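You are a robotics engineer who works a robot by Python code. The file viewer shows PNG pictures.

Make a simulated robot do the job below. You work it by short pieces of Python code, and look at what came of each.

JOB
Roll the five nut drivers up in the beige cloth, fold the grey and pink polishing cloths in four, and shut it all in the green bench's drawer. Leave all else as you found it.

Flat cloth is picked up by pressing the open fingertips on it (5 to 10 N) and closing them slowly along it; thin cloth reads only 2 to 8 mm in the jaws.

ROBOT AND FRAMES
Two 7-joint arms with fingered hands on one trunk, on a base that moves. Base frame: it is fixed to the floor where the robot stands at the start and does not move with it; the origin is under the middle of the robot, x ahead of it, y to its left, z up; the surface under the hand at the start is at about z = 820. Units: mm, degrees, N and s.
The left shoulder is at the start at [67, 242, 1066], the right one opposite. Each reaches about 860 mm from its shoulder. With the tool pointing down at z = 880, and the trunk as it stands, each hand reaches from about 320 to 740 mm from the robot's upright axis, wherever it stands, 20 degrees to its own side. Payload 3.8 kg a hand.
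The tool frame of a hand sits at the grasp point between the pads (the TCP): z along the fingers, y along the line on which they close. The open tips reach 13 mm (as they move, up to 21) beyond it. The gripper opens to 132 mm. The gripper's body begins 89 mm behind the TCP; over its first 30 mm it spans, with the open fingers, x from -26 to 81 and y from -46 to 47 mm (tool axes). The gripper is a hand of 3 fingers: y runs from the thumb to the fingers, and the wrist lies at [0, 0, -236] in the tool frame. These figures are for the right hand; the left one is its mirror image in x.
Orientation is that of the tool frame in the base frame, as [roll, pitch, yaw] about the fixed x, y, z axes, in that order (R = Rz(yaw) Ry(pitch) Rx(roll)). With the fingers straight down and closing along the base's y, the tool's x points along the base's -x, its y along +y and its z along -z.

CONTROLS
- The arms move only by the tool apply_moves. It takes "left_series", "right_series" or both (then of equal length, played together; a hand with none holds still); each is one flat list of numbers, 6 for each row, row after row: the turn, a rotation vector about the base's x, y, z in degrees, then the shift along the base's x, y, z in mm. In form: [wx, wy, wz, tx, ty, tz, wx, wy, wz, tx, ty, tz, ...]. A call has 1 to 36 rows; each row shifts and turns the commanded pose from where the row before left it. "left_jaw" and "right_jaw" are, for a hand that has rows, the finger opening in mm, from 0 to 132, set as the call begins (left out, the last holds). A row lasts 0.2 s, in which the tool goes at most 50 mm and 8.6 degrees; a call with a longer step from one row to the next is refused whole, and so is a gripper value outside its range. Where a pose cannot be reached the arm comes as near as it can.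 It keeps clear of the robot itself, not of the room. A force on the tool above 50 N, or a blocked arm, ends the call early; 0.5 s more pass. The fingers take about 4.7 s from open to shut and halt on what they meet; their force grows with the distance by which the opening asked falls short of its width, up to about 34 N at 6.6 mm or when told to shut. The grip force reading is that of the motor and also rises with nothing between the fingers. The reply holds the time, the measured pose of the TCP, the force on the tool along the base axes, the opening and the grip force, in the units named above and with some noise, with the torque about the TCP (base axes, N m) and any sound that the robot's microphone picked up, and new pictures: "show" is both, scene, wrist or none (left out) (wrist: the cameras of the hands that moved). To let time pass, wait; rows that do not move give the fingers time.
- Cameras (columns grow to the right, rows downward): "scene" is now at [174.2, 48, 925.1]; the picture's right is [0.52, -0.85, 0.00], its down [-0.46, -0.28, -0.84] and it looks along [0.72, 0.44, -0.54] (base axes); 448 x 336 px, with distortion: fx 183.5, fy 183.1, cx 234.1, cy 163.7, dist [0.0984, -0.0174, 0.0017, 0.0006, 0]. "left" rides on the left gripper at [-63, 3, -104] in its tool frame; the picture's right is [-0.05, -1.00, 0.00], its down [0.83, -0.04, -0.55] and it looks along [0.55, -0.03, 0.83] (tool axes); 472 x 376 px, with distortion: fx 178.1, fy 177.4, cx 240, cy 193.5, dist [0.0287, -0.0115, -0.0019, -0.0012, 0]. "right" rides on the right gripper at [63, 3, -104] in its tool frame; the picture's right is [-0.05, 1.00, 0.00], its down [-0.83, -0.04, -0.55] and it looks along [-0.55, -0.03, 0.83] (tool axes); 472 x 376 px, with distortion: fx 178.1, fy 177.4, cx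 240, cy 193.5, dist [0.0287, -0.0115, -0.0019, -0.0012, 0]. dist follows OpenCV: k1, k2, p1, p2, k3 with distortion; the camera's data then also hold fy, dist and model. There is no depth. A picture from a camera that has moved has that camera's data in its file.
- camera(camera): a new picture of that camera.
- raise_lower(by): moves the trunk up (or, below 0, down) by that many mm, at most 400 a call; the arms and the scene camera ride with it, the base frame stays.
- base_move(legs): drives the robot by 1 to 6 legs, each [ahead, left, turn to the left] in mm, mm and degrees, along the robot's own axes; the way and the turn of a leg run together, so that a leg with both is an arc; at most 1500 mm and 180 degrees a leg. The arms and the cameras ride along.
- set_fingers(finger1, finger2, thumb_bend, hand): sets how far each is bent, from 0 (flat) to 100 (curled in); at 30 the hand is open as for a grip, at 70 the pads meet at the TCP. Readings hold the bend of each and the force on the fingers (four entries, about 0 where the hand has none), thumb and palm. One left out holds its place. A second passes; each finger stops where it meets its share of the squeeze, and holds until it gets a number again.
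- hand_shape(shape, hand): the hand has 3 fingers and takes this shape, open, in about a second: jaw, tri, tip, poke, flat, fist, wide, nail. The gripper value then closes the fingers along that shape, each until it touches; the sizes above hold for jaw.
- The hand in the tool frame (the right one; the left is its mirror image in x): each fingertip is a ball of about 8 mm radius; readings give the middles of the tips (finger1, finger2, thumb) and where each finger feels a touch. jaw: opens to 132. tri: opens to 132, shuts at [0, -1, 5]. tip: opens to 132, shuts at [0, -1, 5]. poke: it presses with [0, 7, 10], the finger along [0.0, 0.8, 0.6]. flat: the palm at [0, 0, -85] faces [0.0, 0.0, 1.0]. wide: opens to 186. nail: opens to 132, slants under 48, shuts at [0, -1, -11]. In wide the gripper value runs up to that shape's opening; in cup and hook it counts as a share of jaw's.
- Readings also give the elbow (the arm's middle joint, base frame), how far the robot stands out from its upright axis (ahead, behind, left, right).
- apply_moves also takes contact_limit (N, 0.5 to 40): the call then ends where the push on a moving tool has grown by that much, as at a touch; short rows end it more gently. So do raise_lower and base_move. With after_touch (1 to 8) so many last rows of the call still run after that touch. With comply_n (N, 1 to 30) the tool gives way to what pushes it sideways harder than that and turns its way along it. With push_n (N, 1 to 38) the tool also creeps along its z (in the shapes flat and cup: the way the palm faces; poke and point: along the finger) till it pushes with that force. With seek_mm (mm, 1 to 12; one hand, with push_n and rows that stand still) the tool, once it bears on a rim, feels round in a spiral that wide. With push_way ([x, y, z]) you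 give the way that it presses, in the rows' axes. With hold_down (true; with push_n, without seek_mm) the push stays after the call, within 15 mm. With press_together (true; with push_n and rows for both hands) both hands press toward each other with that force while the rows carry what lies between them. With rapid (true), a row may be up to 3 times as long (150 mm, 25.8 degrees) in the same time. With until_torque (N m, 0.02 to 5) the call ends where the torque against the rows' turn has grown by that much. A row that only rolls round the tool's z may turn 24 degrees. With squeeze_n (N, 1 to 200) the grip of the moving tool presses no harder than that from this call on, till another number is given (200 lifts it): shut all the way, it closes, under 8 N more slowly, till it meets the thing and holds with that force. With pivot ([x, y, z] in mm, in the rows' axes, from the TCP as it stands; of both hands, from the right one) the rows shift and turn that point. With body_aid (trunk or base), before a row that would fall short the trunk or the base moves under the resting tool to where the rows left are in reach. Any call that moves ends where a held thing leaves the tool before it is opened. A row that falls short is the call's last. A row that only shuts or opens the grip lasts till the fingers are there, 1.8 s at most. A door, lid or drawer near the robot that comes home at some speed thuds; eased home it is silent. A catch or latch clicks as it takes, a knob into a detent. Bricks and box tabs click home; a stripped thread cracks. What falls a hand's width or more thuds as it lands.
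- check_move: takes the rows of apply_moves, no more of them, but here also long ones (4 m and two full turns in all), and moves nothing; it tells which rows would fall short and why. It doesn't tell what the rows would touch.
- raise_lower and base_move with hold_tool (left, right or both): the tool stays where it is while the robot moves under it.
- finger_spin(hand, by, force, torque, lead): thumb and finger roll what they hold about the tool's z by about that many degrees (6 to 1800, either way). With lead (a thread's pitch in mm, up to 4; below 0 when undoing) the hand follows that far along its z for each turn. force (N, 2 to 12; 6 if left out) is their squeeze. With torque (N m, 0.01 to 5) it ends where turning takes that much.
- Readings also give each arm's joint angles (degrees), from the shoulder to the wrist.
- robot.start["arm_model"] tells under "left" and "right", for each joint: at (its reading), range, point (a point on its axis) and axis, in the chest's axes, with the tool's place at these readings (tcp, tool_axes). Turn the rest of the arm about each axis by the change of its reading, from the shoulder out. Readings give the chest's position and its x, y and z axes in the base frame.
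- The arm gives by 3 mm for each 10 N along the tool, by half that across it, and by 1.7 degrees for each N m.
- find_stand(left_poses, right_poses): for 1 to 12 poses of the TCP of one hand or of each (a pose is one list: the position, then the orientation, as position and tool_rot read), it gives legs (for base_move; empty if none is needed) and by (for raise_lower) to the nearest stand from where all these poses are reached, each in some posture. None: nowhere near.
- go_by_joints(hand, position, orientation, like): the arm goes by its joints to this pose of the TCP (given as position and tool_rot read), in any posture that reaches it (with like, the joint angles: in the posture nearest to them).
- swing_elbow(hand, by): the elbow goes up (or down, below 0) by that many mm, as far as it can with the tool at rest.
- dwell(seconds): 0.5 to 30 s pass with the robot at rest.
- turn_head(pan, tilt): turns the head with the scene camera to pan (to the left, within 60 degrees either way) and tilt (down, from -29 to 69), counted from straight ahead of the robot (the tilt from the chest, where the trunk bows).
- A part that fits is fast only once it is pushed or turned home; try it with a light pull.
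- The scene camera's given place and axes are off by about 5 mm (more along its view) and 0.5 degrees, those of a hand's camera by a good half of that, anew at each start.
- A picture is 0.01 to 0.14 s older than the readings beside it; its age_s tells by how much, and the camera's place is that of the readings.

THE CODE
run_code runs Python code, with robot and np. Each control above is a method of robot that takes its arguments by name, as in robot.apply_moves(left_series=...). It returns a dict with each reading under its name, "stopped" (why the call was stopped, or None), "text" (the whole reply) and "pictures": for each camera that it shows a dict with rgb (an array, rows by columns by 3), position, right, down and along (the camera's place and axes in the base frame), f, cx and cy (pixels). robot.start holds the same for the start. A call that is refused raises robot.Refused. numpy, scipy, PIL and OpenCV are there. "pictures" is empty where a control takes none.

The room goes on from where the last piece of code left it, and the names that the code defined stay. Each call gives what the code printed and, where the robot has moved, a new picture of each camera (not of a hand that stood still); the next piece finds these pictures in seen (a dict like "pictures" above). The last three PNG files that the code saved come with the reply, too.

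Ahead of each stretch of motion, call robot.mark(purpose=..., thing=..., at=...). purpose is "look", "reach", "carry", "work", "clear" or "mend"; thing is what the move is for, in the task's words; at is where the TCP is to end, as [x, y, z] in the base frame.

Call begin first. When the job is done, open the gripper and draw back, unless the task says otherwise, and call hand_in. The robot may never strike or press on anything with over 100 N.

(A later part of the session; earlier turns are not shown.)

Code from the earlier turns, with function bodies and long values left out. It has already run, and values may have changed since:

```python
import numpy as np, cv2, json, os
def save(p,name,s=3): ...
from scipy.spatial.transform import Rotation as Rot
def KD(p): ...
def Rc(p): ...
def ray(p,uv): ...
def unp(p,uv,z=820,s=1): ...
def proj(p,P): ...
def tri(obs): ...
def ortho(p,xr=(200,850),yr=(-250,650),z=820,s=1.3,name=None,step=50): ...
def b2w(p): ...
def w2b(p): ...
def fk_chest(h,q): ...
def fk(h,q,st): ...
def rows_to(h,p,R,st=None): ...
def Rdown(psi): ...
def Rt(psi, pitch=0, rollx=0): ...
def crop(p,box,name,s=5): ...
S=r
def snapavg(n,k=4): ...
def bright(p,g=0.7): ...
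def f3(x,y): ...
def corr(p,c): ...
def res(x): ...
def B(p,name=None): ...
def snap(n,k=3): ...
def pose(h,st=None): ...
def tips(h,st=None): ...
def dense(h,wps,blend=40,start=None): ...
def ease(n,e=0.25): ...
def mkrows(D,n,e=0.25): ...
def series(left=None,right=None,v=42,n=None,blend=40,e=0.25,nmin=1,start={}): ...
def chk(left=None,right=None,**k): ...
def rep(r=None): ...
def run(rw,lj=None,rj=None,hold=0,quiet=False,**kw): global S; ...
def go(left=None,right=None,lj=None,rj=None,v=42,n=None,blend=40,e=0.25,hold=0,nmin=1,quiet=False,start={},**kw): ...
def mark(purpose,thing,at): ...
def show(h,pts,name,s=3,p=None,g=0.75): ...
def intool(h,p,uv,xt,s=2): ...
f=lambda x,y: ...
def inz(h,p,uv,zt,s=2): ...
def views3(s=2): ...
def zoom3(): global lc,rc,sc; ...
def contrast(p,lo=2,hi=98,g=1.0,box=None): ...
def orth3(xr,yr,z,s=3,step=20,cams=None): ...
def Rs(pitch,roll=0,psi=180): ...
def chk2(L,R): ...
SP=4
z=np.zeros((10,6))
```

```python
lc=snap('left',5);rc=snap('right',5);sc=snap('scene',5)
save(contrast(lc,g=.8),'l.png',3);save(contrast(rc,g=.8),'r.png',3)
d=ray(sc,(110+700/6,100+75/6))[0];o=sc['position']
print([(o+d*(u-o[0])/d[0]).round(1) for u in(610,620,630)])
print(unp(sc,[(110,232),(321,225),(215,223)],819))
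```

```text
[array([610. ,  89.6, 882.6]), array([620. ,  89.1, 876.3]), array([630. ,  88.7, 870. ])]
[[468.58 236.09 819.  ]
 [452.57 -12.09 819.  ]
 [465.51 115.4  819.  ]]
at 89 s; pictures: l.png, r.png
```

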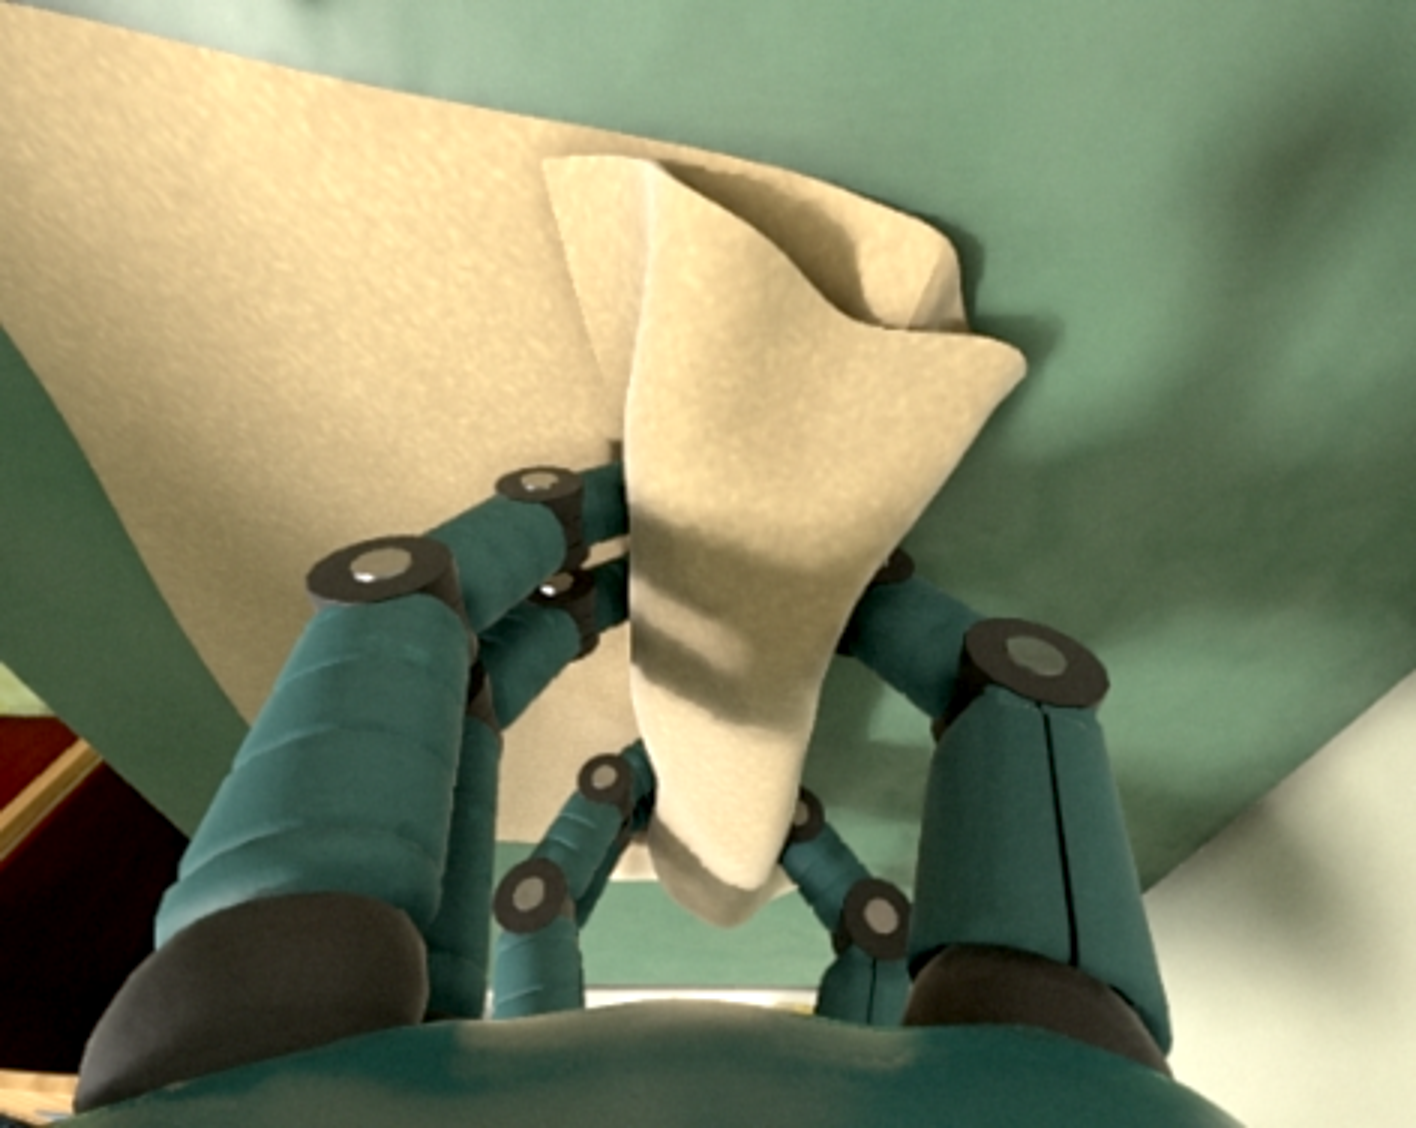

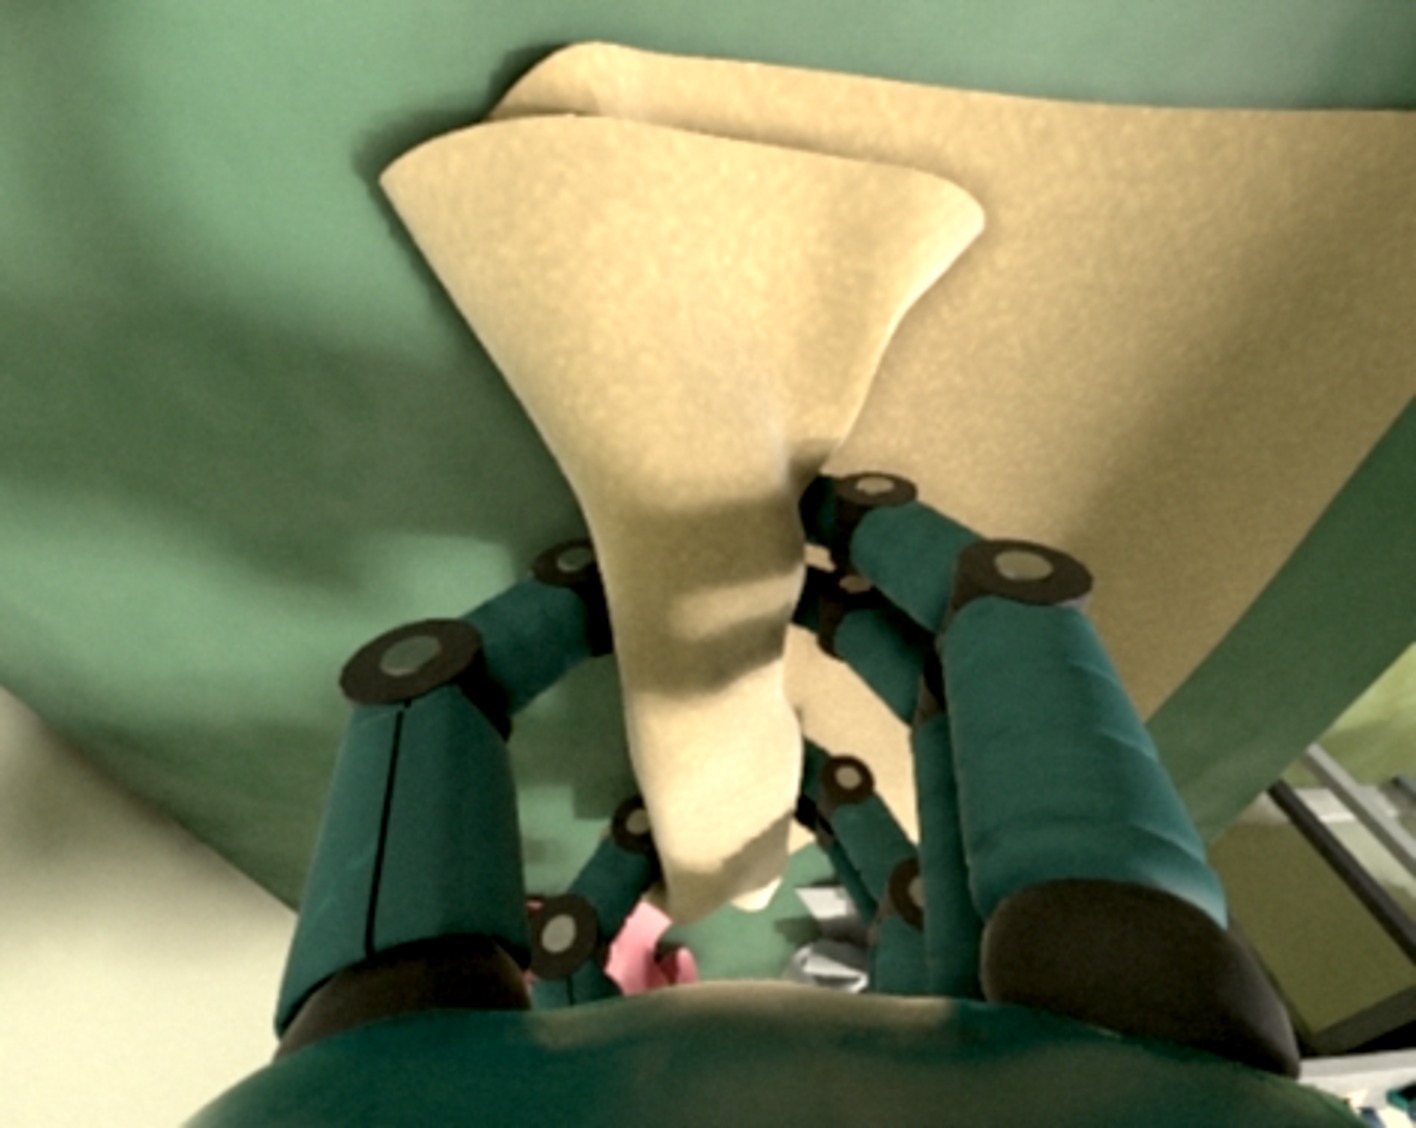

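```python
mark("work","beige cloth with the nut drivers, roll",[615,56,850])
z=np.zeros((2,6))
run({'left':z,'right':z},lj=11,rj=11,squeeze_n=8)
go(left=[([612,148,850],Rs(25,-SP))],right=[([614,56,848],Rs(25,SP))],v=14)
zoom3()
```

```text
t 89.3 stopped: None {}
  left [610.  148.6 835.9] z [-0.   -0.07 -1.  ] y [-1.  0.  0.] F [-0.9  0.2  1.8] open 20.5 grip 8.0 ff [0.0, 0.1, 0.1, 0.0, 0.0, 0.1] tipz [829.9 831.4 833. ] q [69, 33, -64, 94, -110, 88, 70]
  right [611.3  56.1 833.2] z [-0.01  0.07 -1.  ] y [-1.   -0.    0.01] F [-0.4  0.   0.1] open 15.0 grip 7.9 ff [0.0, 0.0, 0.1, 0.1, 0.1, 0.0] tipz [828.3 829.  830.7] q [70, 35, -67, 94, 72, -85, -110]
t 92.3 stopped: None {}
  left [612.5 147.9 849.9] z [ 0.42 -0.07 -0.9 ] y [-0.91  0.   -0.42] F [ 0.4 -0.  -0.3] open 19.8 grip 8.5 ff [0.0, 0.0, 0.0, 0.0, 0.0, 0.0] tipz [838.1 839.6 855.4] q [66, 37, -70, 114, -138, 86, 87]
  right [614.7  56.  848.7] z [ 0.42  0.07 -0.9 ] y [-0.91  0.   -0.42] F [-0.2  0.3 -0.7] open 9.4 grip 0.5 ff [0.0, 0.0, 0.1, 0.0, 0.1, 0.0] tipz [838.4 839.  852.3] q [68, 39, -73, 115, 43, -84, -91]
at 92 s; pictures: scene, right, left, l.png, r.png, s.png
```

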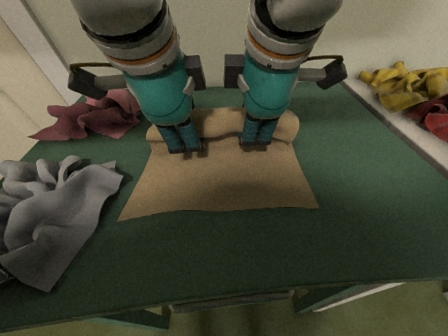

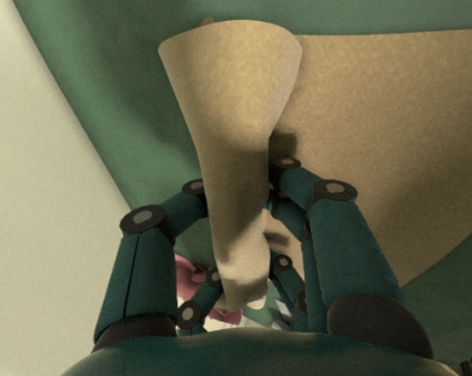

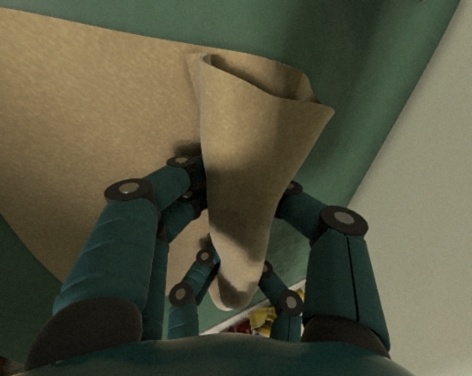

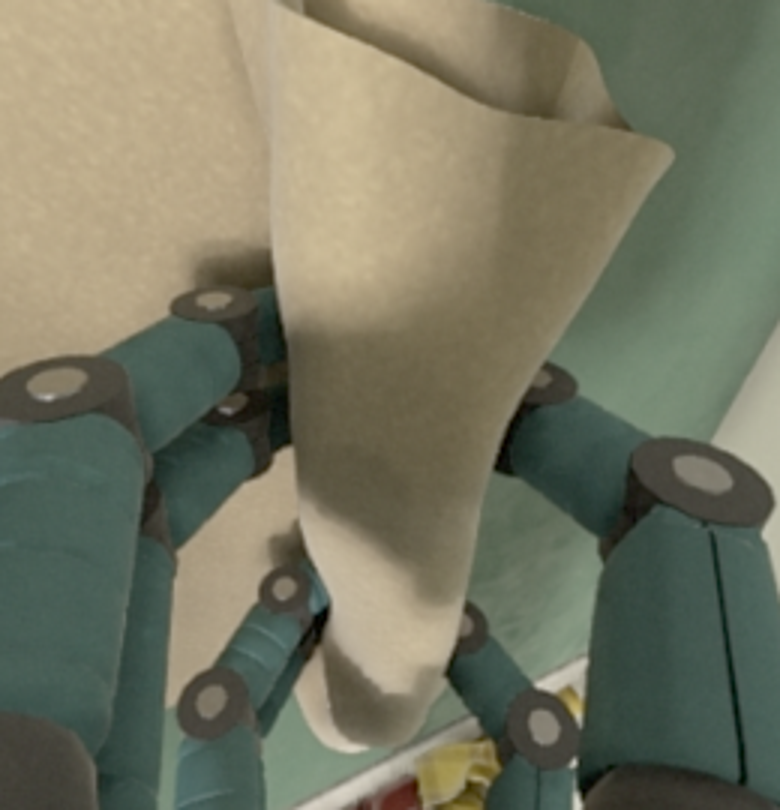

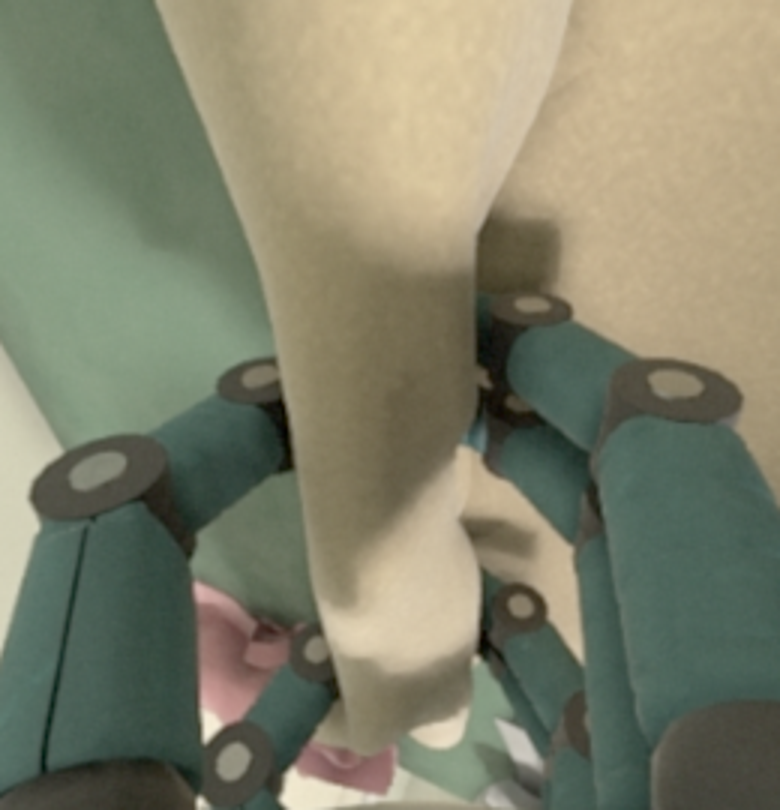

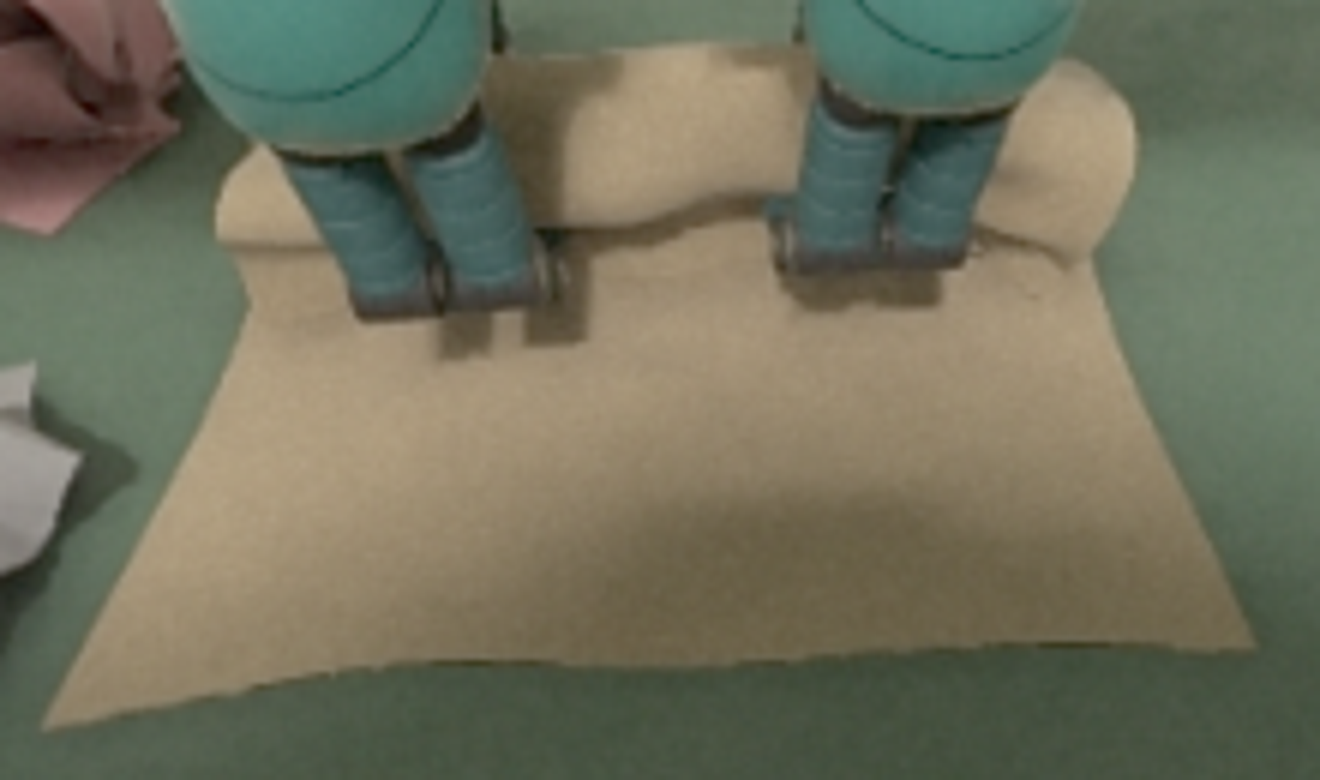

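```python
mark("work","beige cloth with the nut drivers, roll",[655,56,860])
go(left=[([630,148,858],Rs(42,-SP)),([653,148,862],Rs(60,-SP))],right=[([632,56,856],Rs(42,SP)),([655,56,860],Rs(60,SP))],v=16)
zoom3()
```

```text
t 95.6 stopped: None {}
  left [653.8 148.  861.5] z [ 0.87 -0.07 -0.49] y [-0.49  0.   -0.87] F [-0.1  0.2 -0.7] open 19.4 grip 8.2 ff [0.0, 0.1, 0.0, 0.0, 0.0, 0.1] tipz [846.4 846.3 876.8] q [103, 22, -127, 116, -164, 83, 147]
  right [655.3  55.7 858.8] z [ 0.86  0.07 -0.5 ] y [-0.5   0.   -0.87] F [ 0.1  0.2 -0.1] open 8.7 grip 0.4 ff [0.1, 0.0, 0.0, 0.0, 0.1, 0.1] tipz [847.2 849.5 870.8] q [63, 37, -86, 117, -4, -87, -78]
at 96 s; pictures: scene, right, left, l.png, r.png, s.png
```

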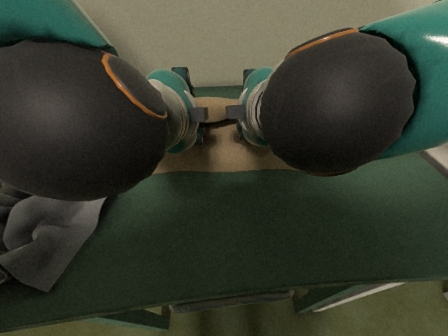

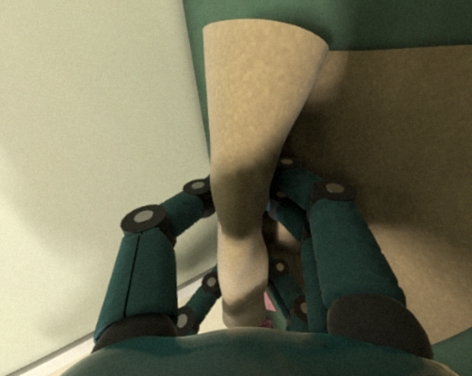

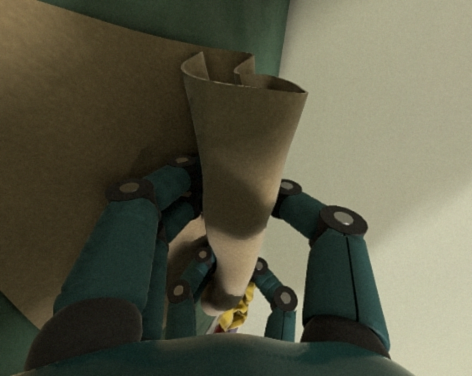

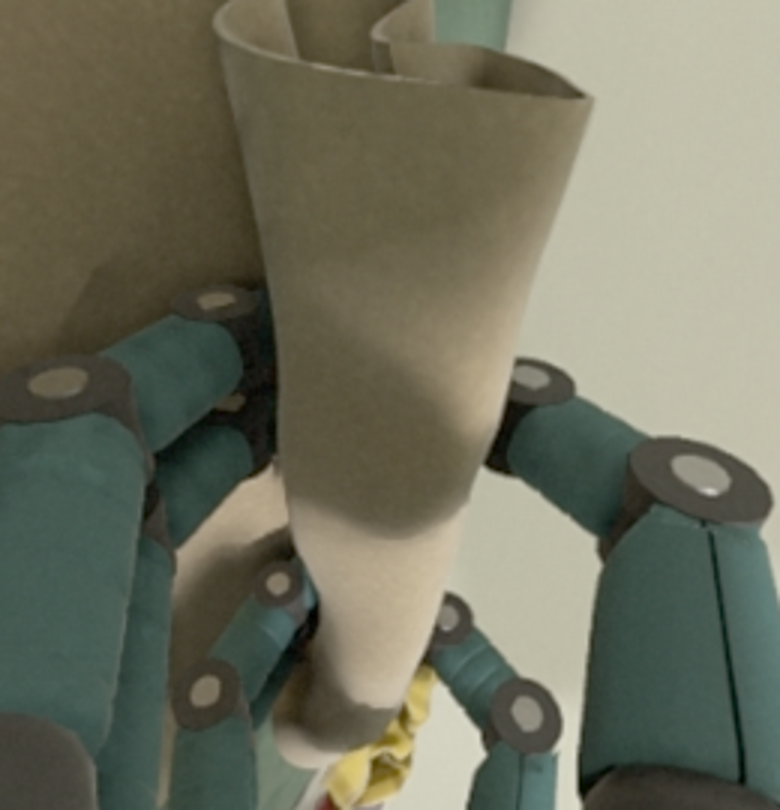

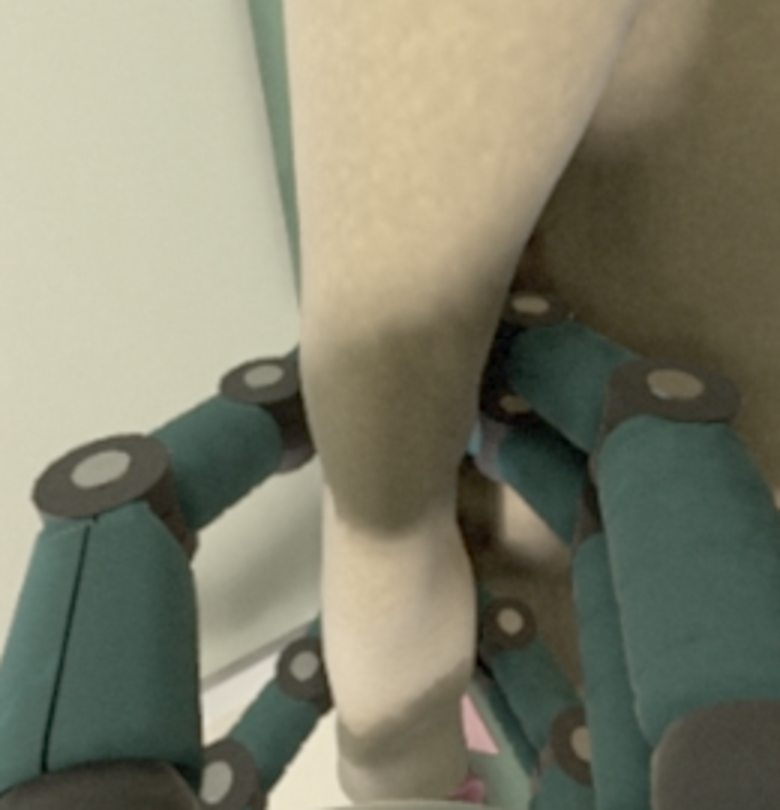

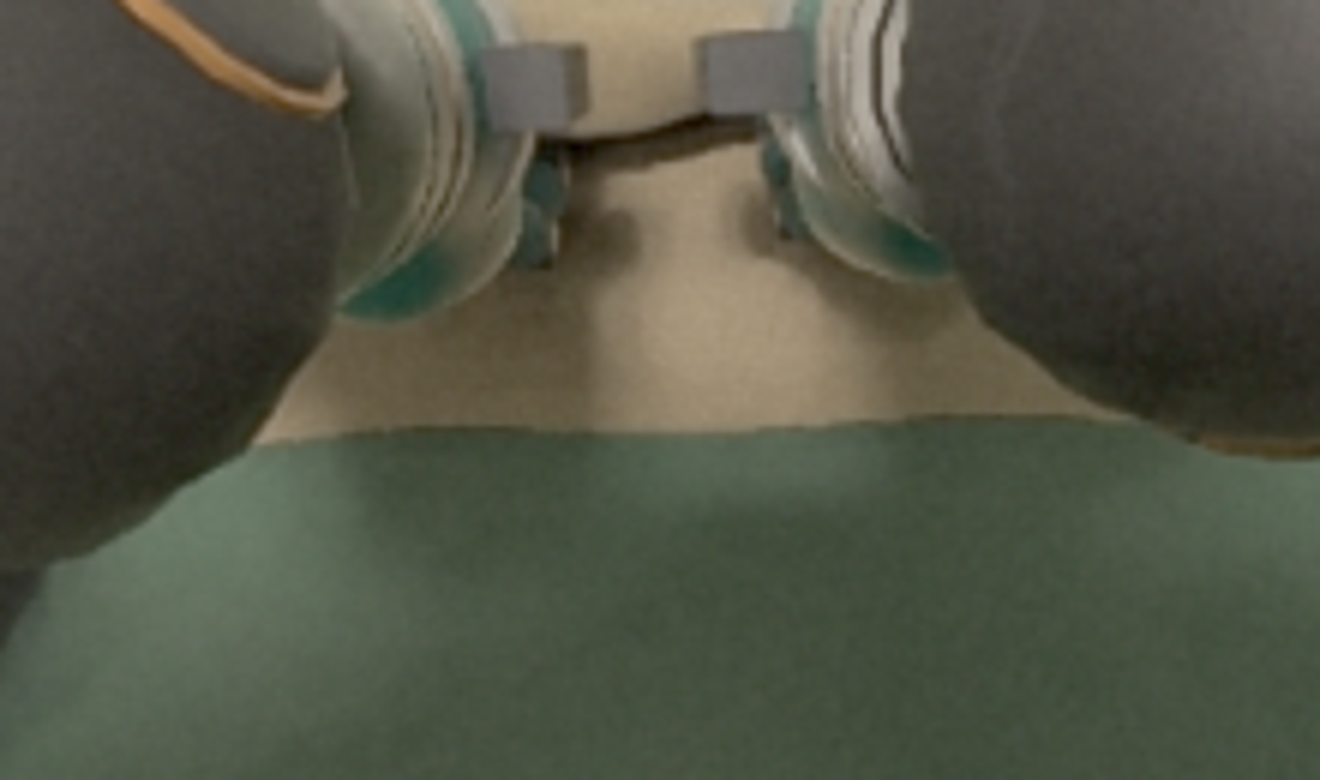

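```python
print(chk(left=[([653,152,865],Rs(58,-SP)),[653,243,865]],right=[([655,52,863],Rs(58,SP)),[655,-42,863]],v=14))
print(S['left_elbow'],S['right_elbow'])
save(contrast(lc,g=.7),'l.png',3);save(contrast(rc,g=.7),'r.png',3)
```

```text
left hand would fall short: row 7, 8, 10 (row 7: joint 3, 5, 7 at its end (1 is at the shoulder); short by 8.0 mm and 1.0 degrees; another posture of the arm reaches the last pose; with body_aid the robot looks for a place from which the rows are in reach)
left fingertips at the last pose, as now bent (base frame): [[548.0, 432.0, 850.0], [554.0, 408.0, 851.0], [567.0, 425.0, 881.0]]
right fingertips at the last pose, as now bent (base frame): [[642.0, 138.0, 853.0], [634.0, 161.0, 854.0], [650.0, 153.0, 876.0]]
[404.0, 468.9, 1215.2] [514.1, -107.1, 1044.0]
at 96 s; pictures: scene, l.png, r.png
```

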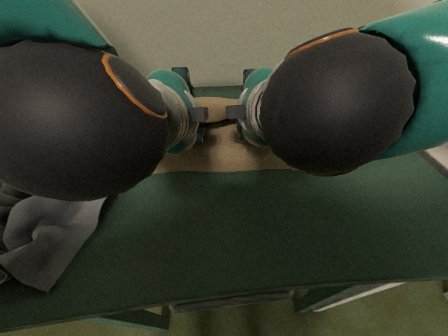

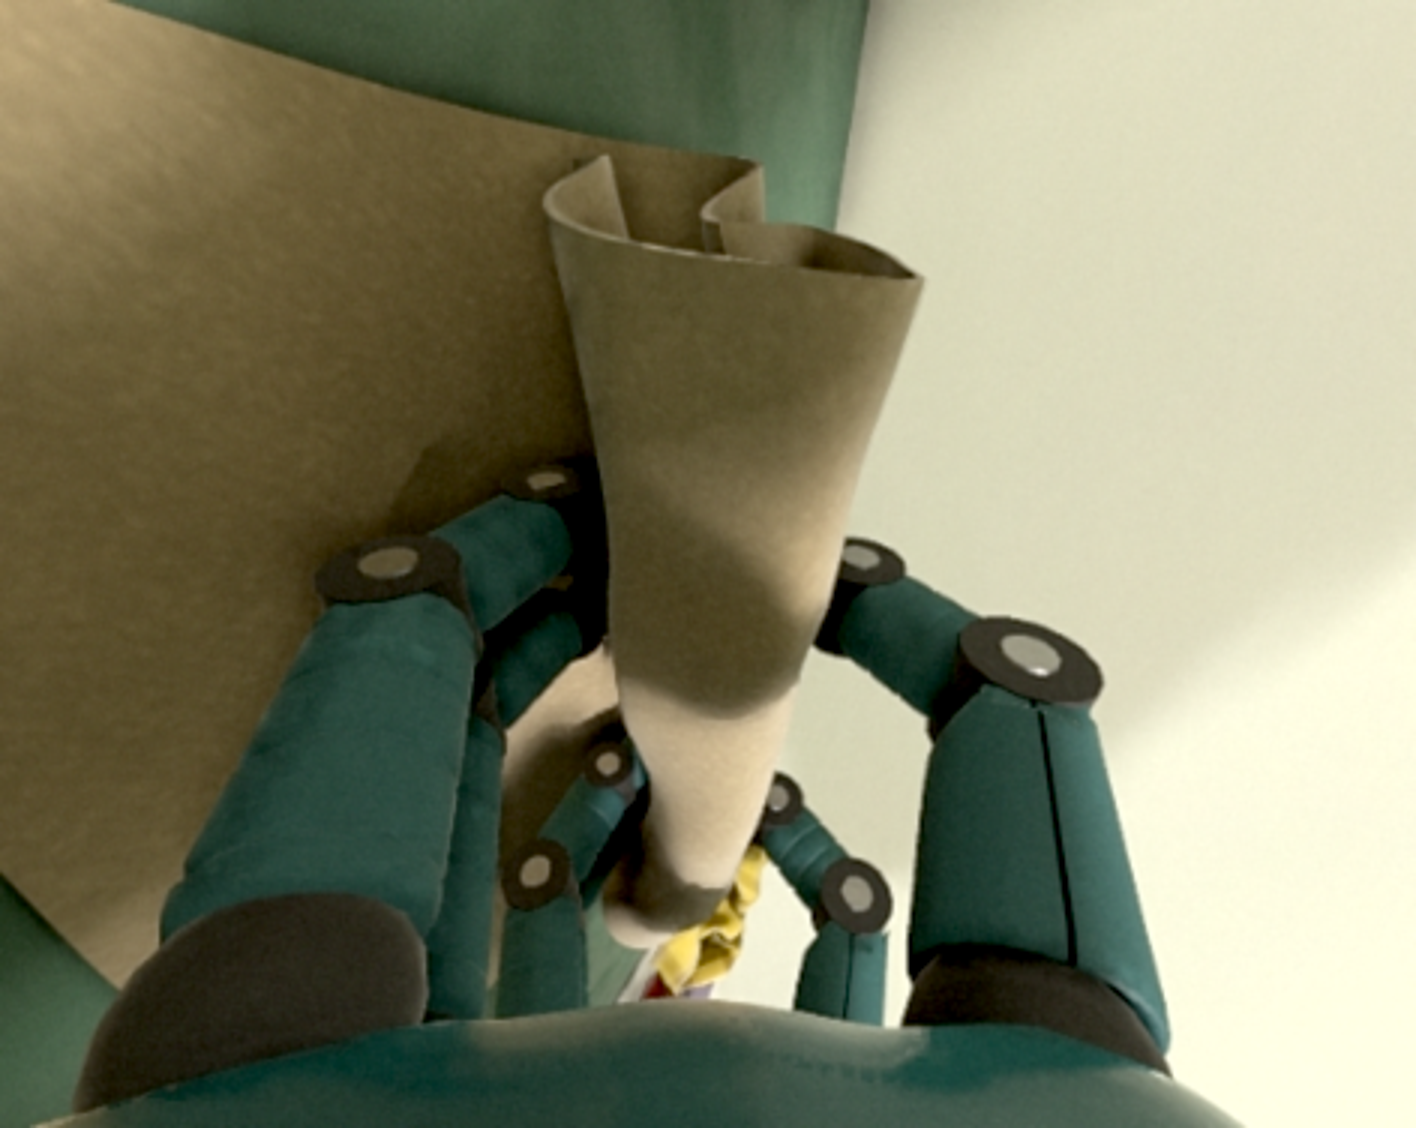

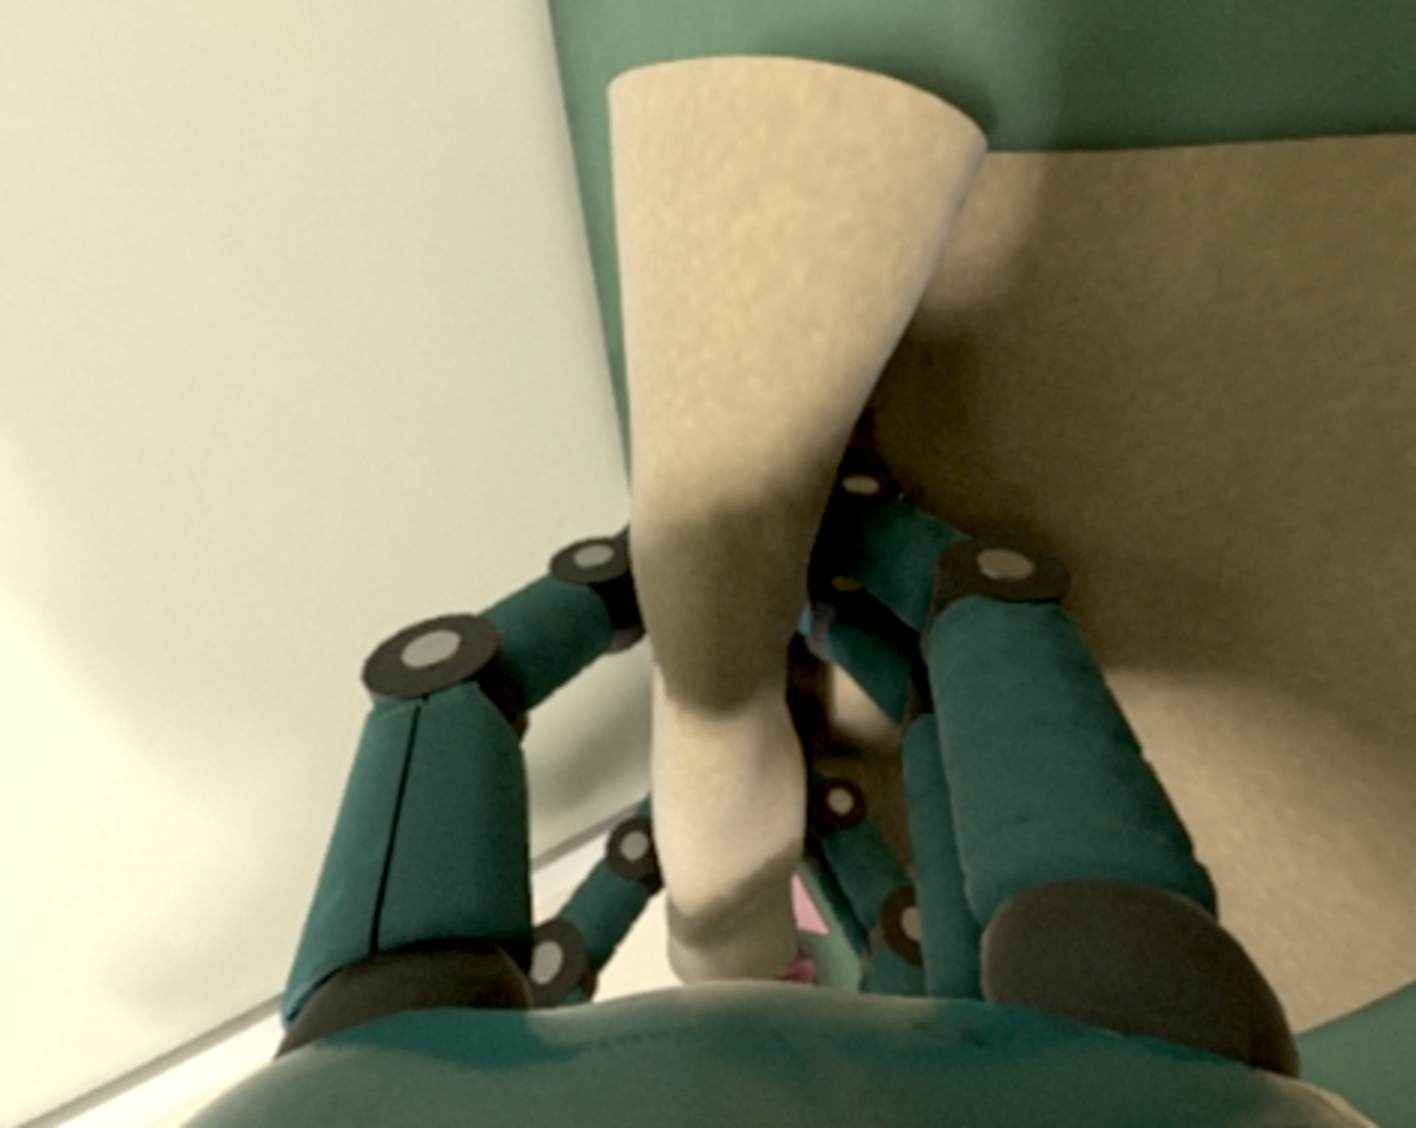

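```python
for th,sp in((52,4),(48,4),(44,4),(55,12),(55,-5),(50,12)):
    print(th,sp,chk(left=[([653,152,864],Rs(59,-SP)),([653,243,862],Rs(th,-sp))],right=[([655,52,863],Rs(58,SP)),[655,-42,863]],v=14).split('\n')[0][:130])
```

```text
52 4 left hand would fall short: row 8 (row 8: joint 3, 5 at its end (1 is at the shoulder); short by 13.0 mm and 1.0 degrees; another 
48 4 left hand would fall short: row 9 (row 9: joint 3, 5 at its end (1 is at the shoulder); short by 11.0 mm and 1.0 degrees; another 
44 4 every row is in reach
55 12 left hand would fall short: row 5, 6, 7, 8, 9, 10 (row 5: joint 3, 5, 7 at its end (1 is at the shoulder); short by 12.0 mm and 1.
55 -5 every row is in reach
50 12 left hand would fall short: row 5, 6, 7, 8, 9 (row 5: joint 3, 5, 7 at its end (1 is at the shoulder); short by 11.0 mm and 2.0 de
at 96 s; pictures: scene
```

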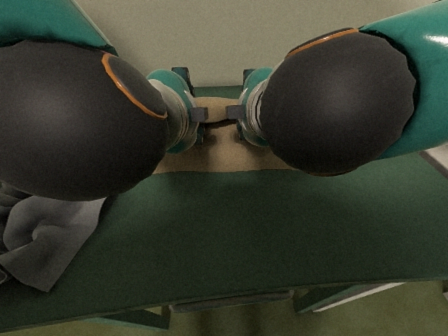

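```python
mark("clear","beige cloth with the nut drivers",[655,-42,863])
go(left=[([653,149,864.5],Rs(59,-SP))],right=[([655,55,863],Rs(59,SP))],lj=32,rj=26,n=4,e=0,quiet=True)
go(left=[([653,243,864],Rs(55,5))],right=[([655,-42,863],Rs(56,0))],v=11)
lc=snap('left',4);rc=snap('right',4);sc=snap('scene',4)
save(contrast(lc,g=.7),'l.png',2);save(contrast(rc,g=.7),'r.png',2);crop(bright(sc,.6),(110,70,330,200),'s.png',6)
```

```text
t 100.3 stopped: None {}
  left [652.2 243.1 864.6] z [ 0.82  0.09 -0.57] y [-0.57  0.   -0.82] F [ 0.3 -0.3  0.1] open 31.9 grip 0.0 ff [0.0, 0.1, 0.1, 0.0, 0.0, 0.0] tipz [842.7 841.1 882.8] q [102, 35, -128, 122, -160, 81, 142]
  right [654.7 -42.6 862.6] z [ 0.83 -0.   -0.56] y [-0.56 -0.   -0.83] F [ 0.1  0.2 -1.1] open 25.7 grip 0.2 ff [0.0, 0.1, 0.0, 0.0, 0.0, 0.1] tipz [842.8 842.3 878.7] q [62, 52, -85, 125, 2, -82, -79]
at 100 s; pictures: scene, right, left, l.png, r.png, s.png
```

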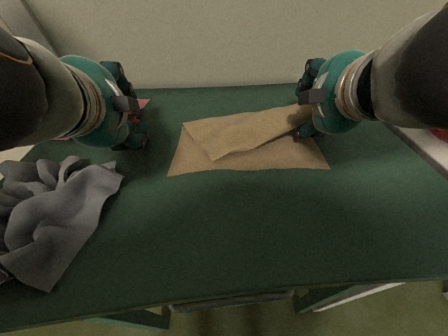

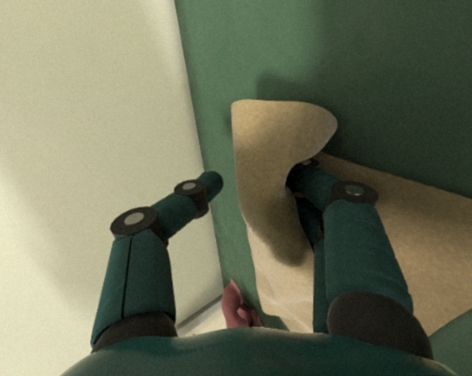

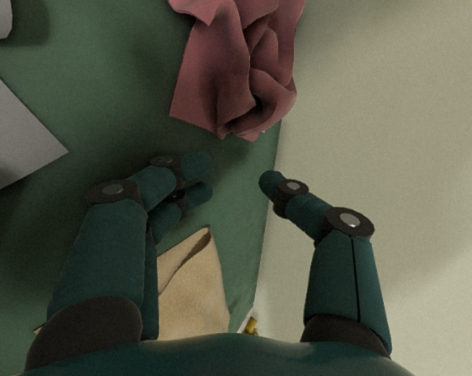

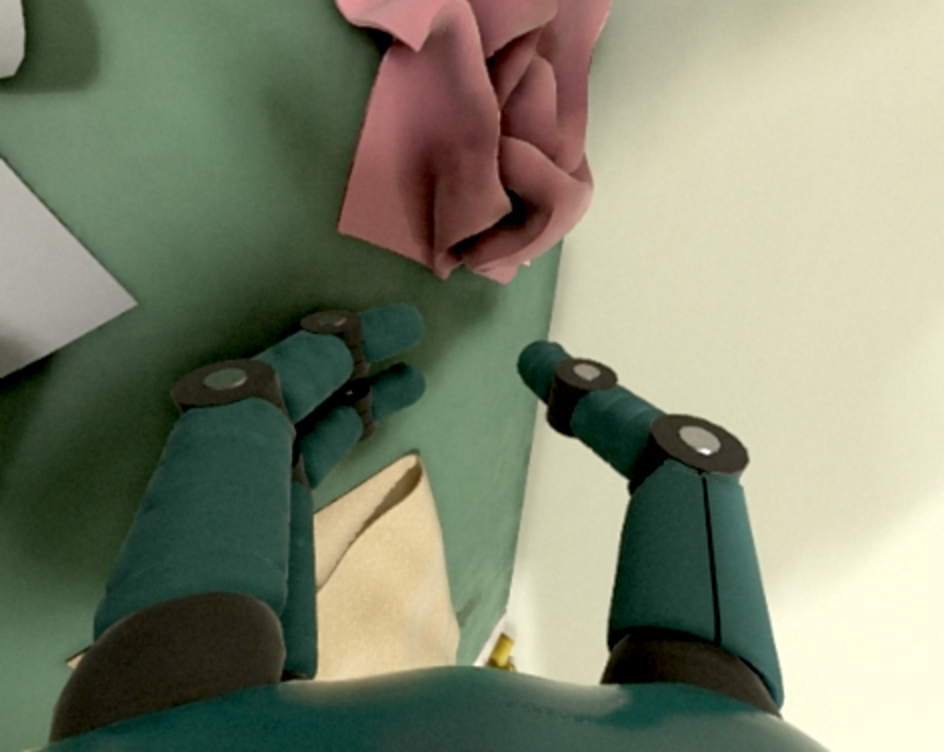

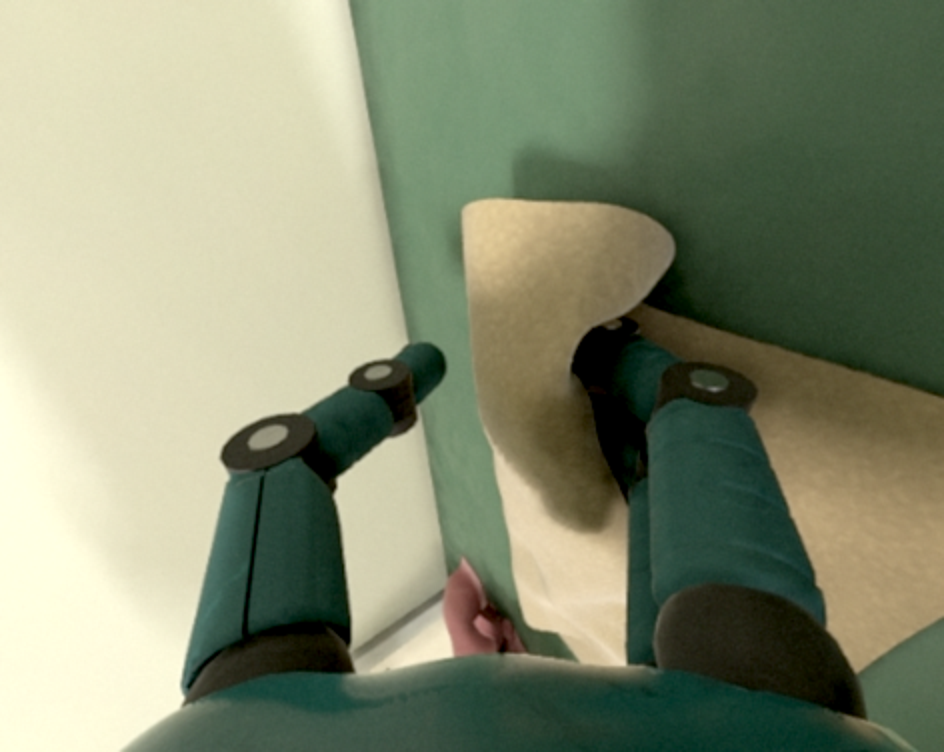

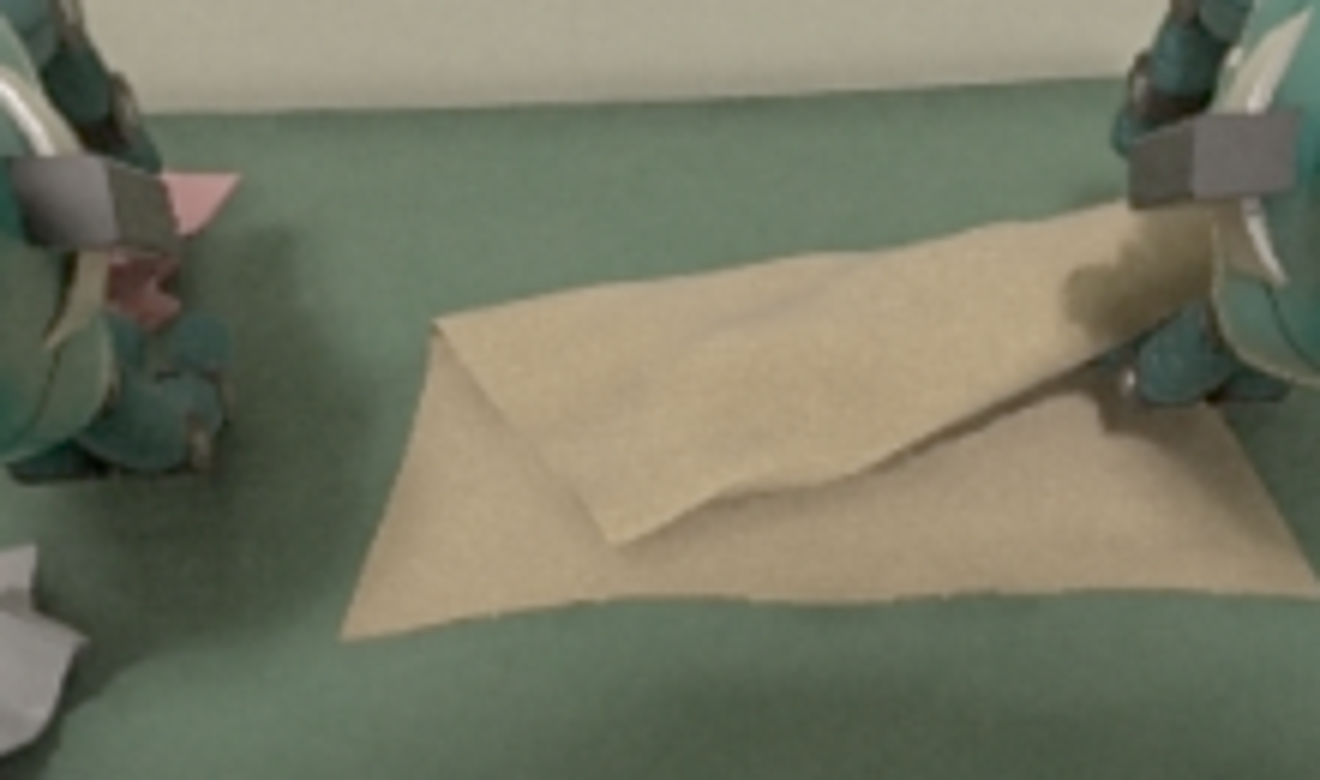

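```python
ortho(contrast(sc,g=.9,box=(160,90,340,190)),(500,780),(-140,260),z=825,s=3,name='o_s.png',step=20)
crop(contrast(sc,g=.9,box=(160,90,340,190)),(160,90,340,190),'s.png',8)
save(contrast(rc,g=.6),'r.png',3)
```

```text
at 100 s; pictures: o_s.png, s.png, r.png
```

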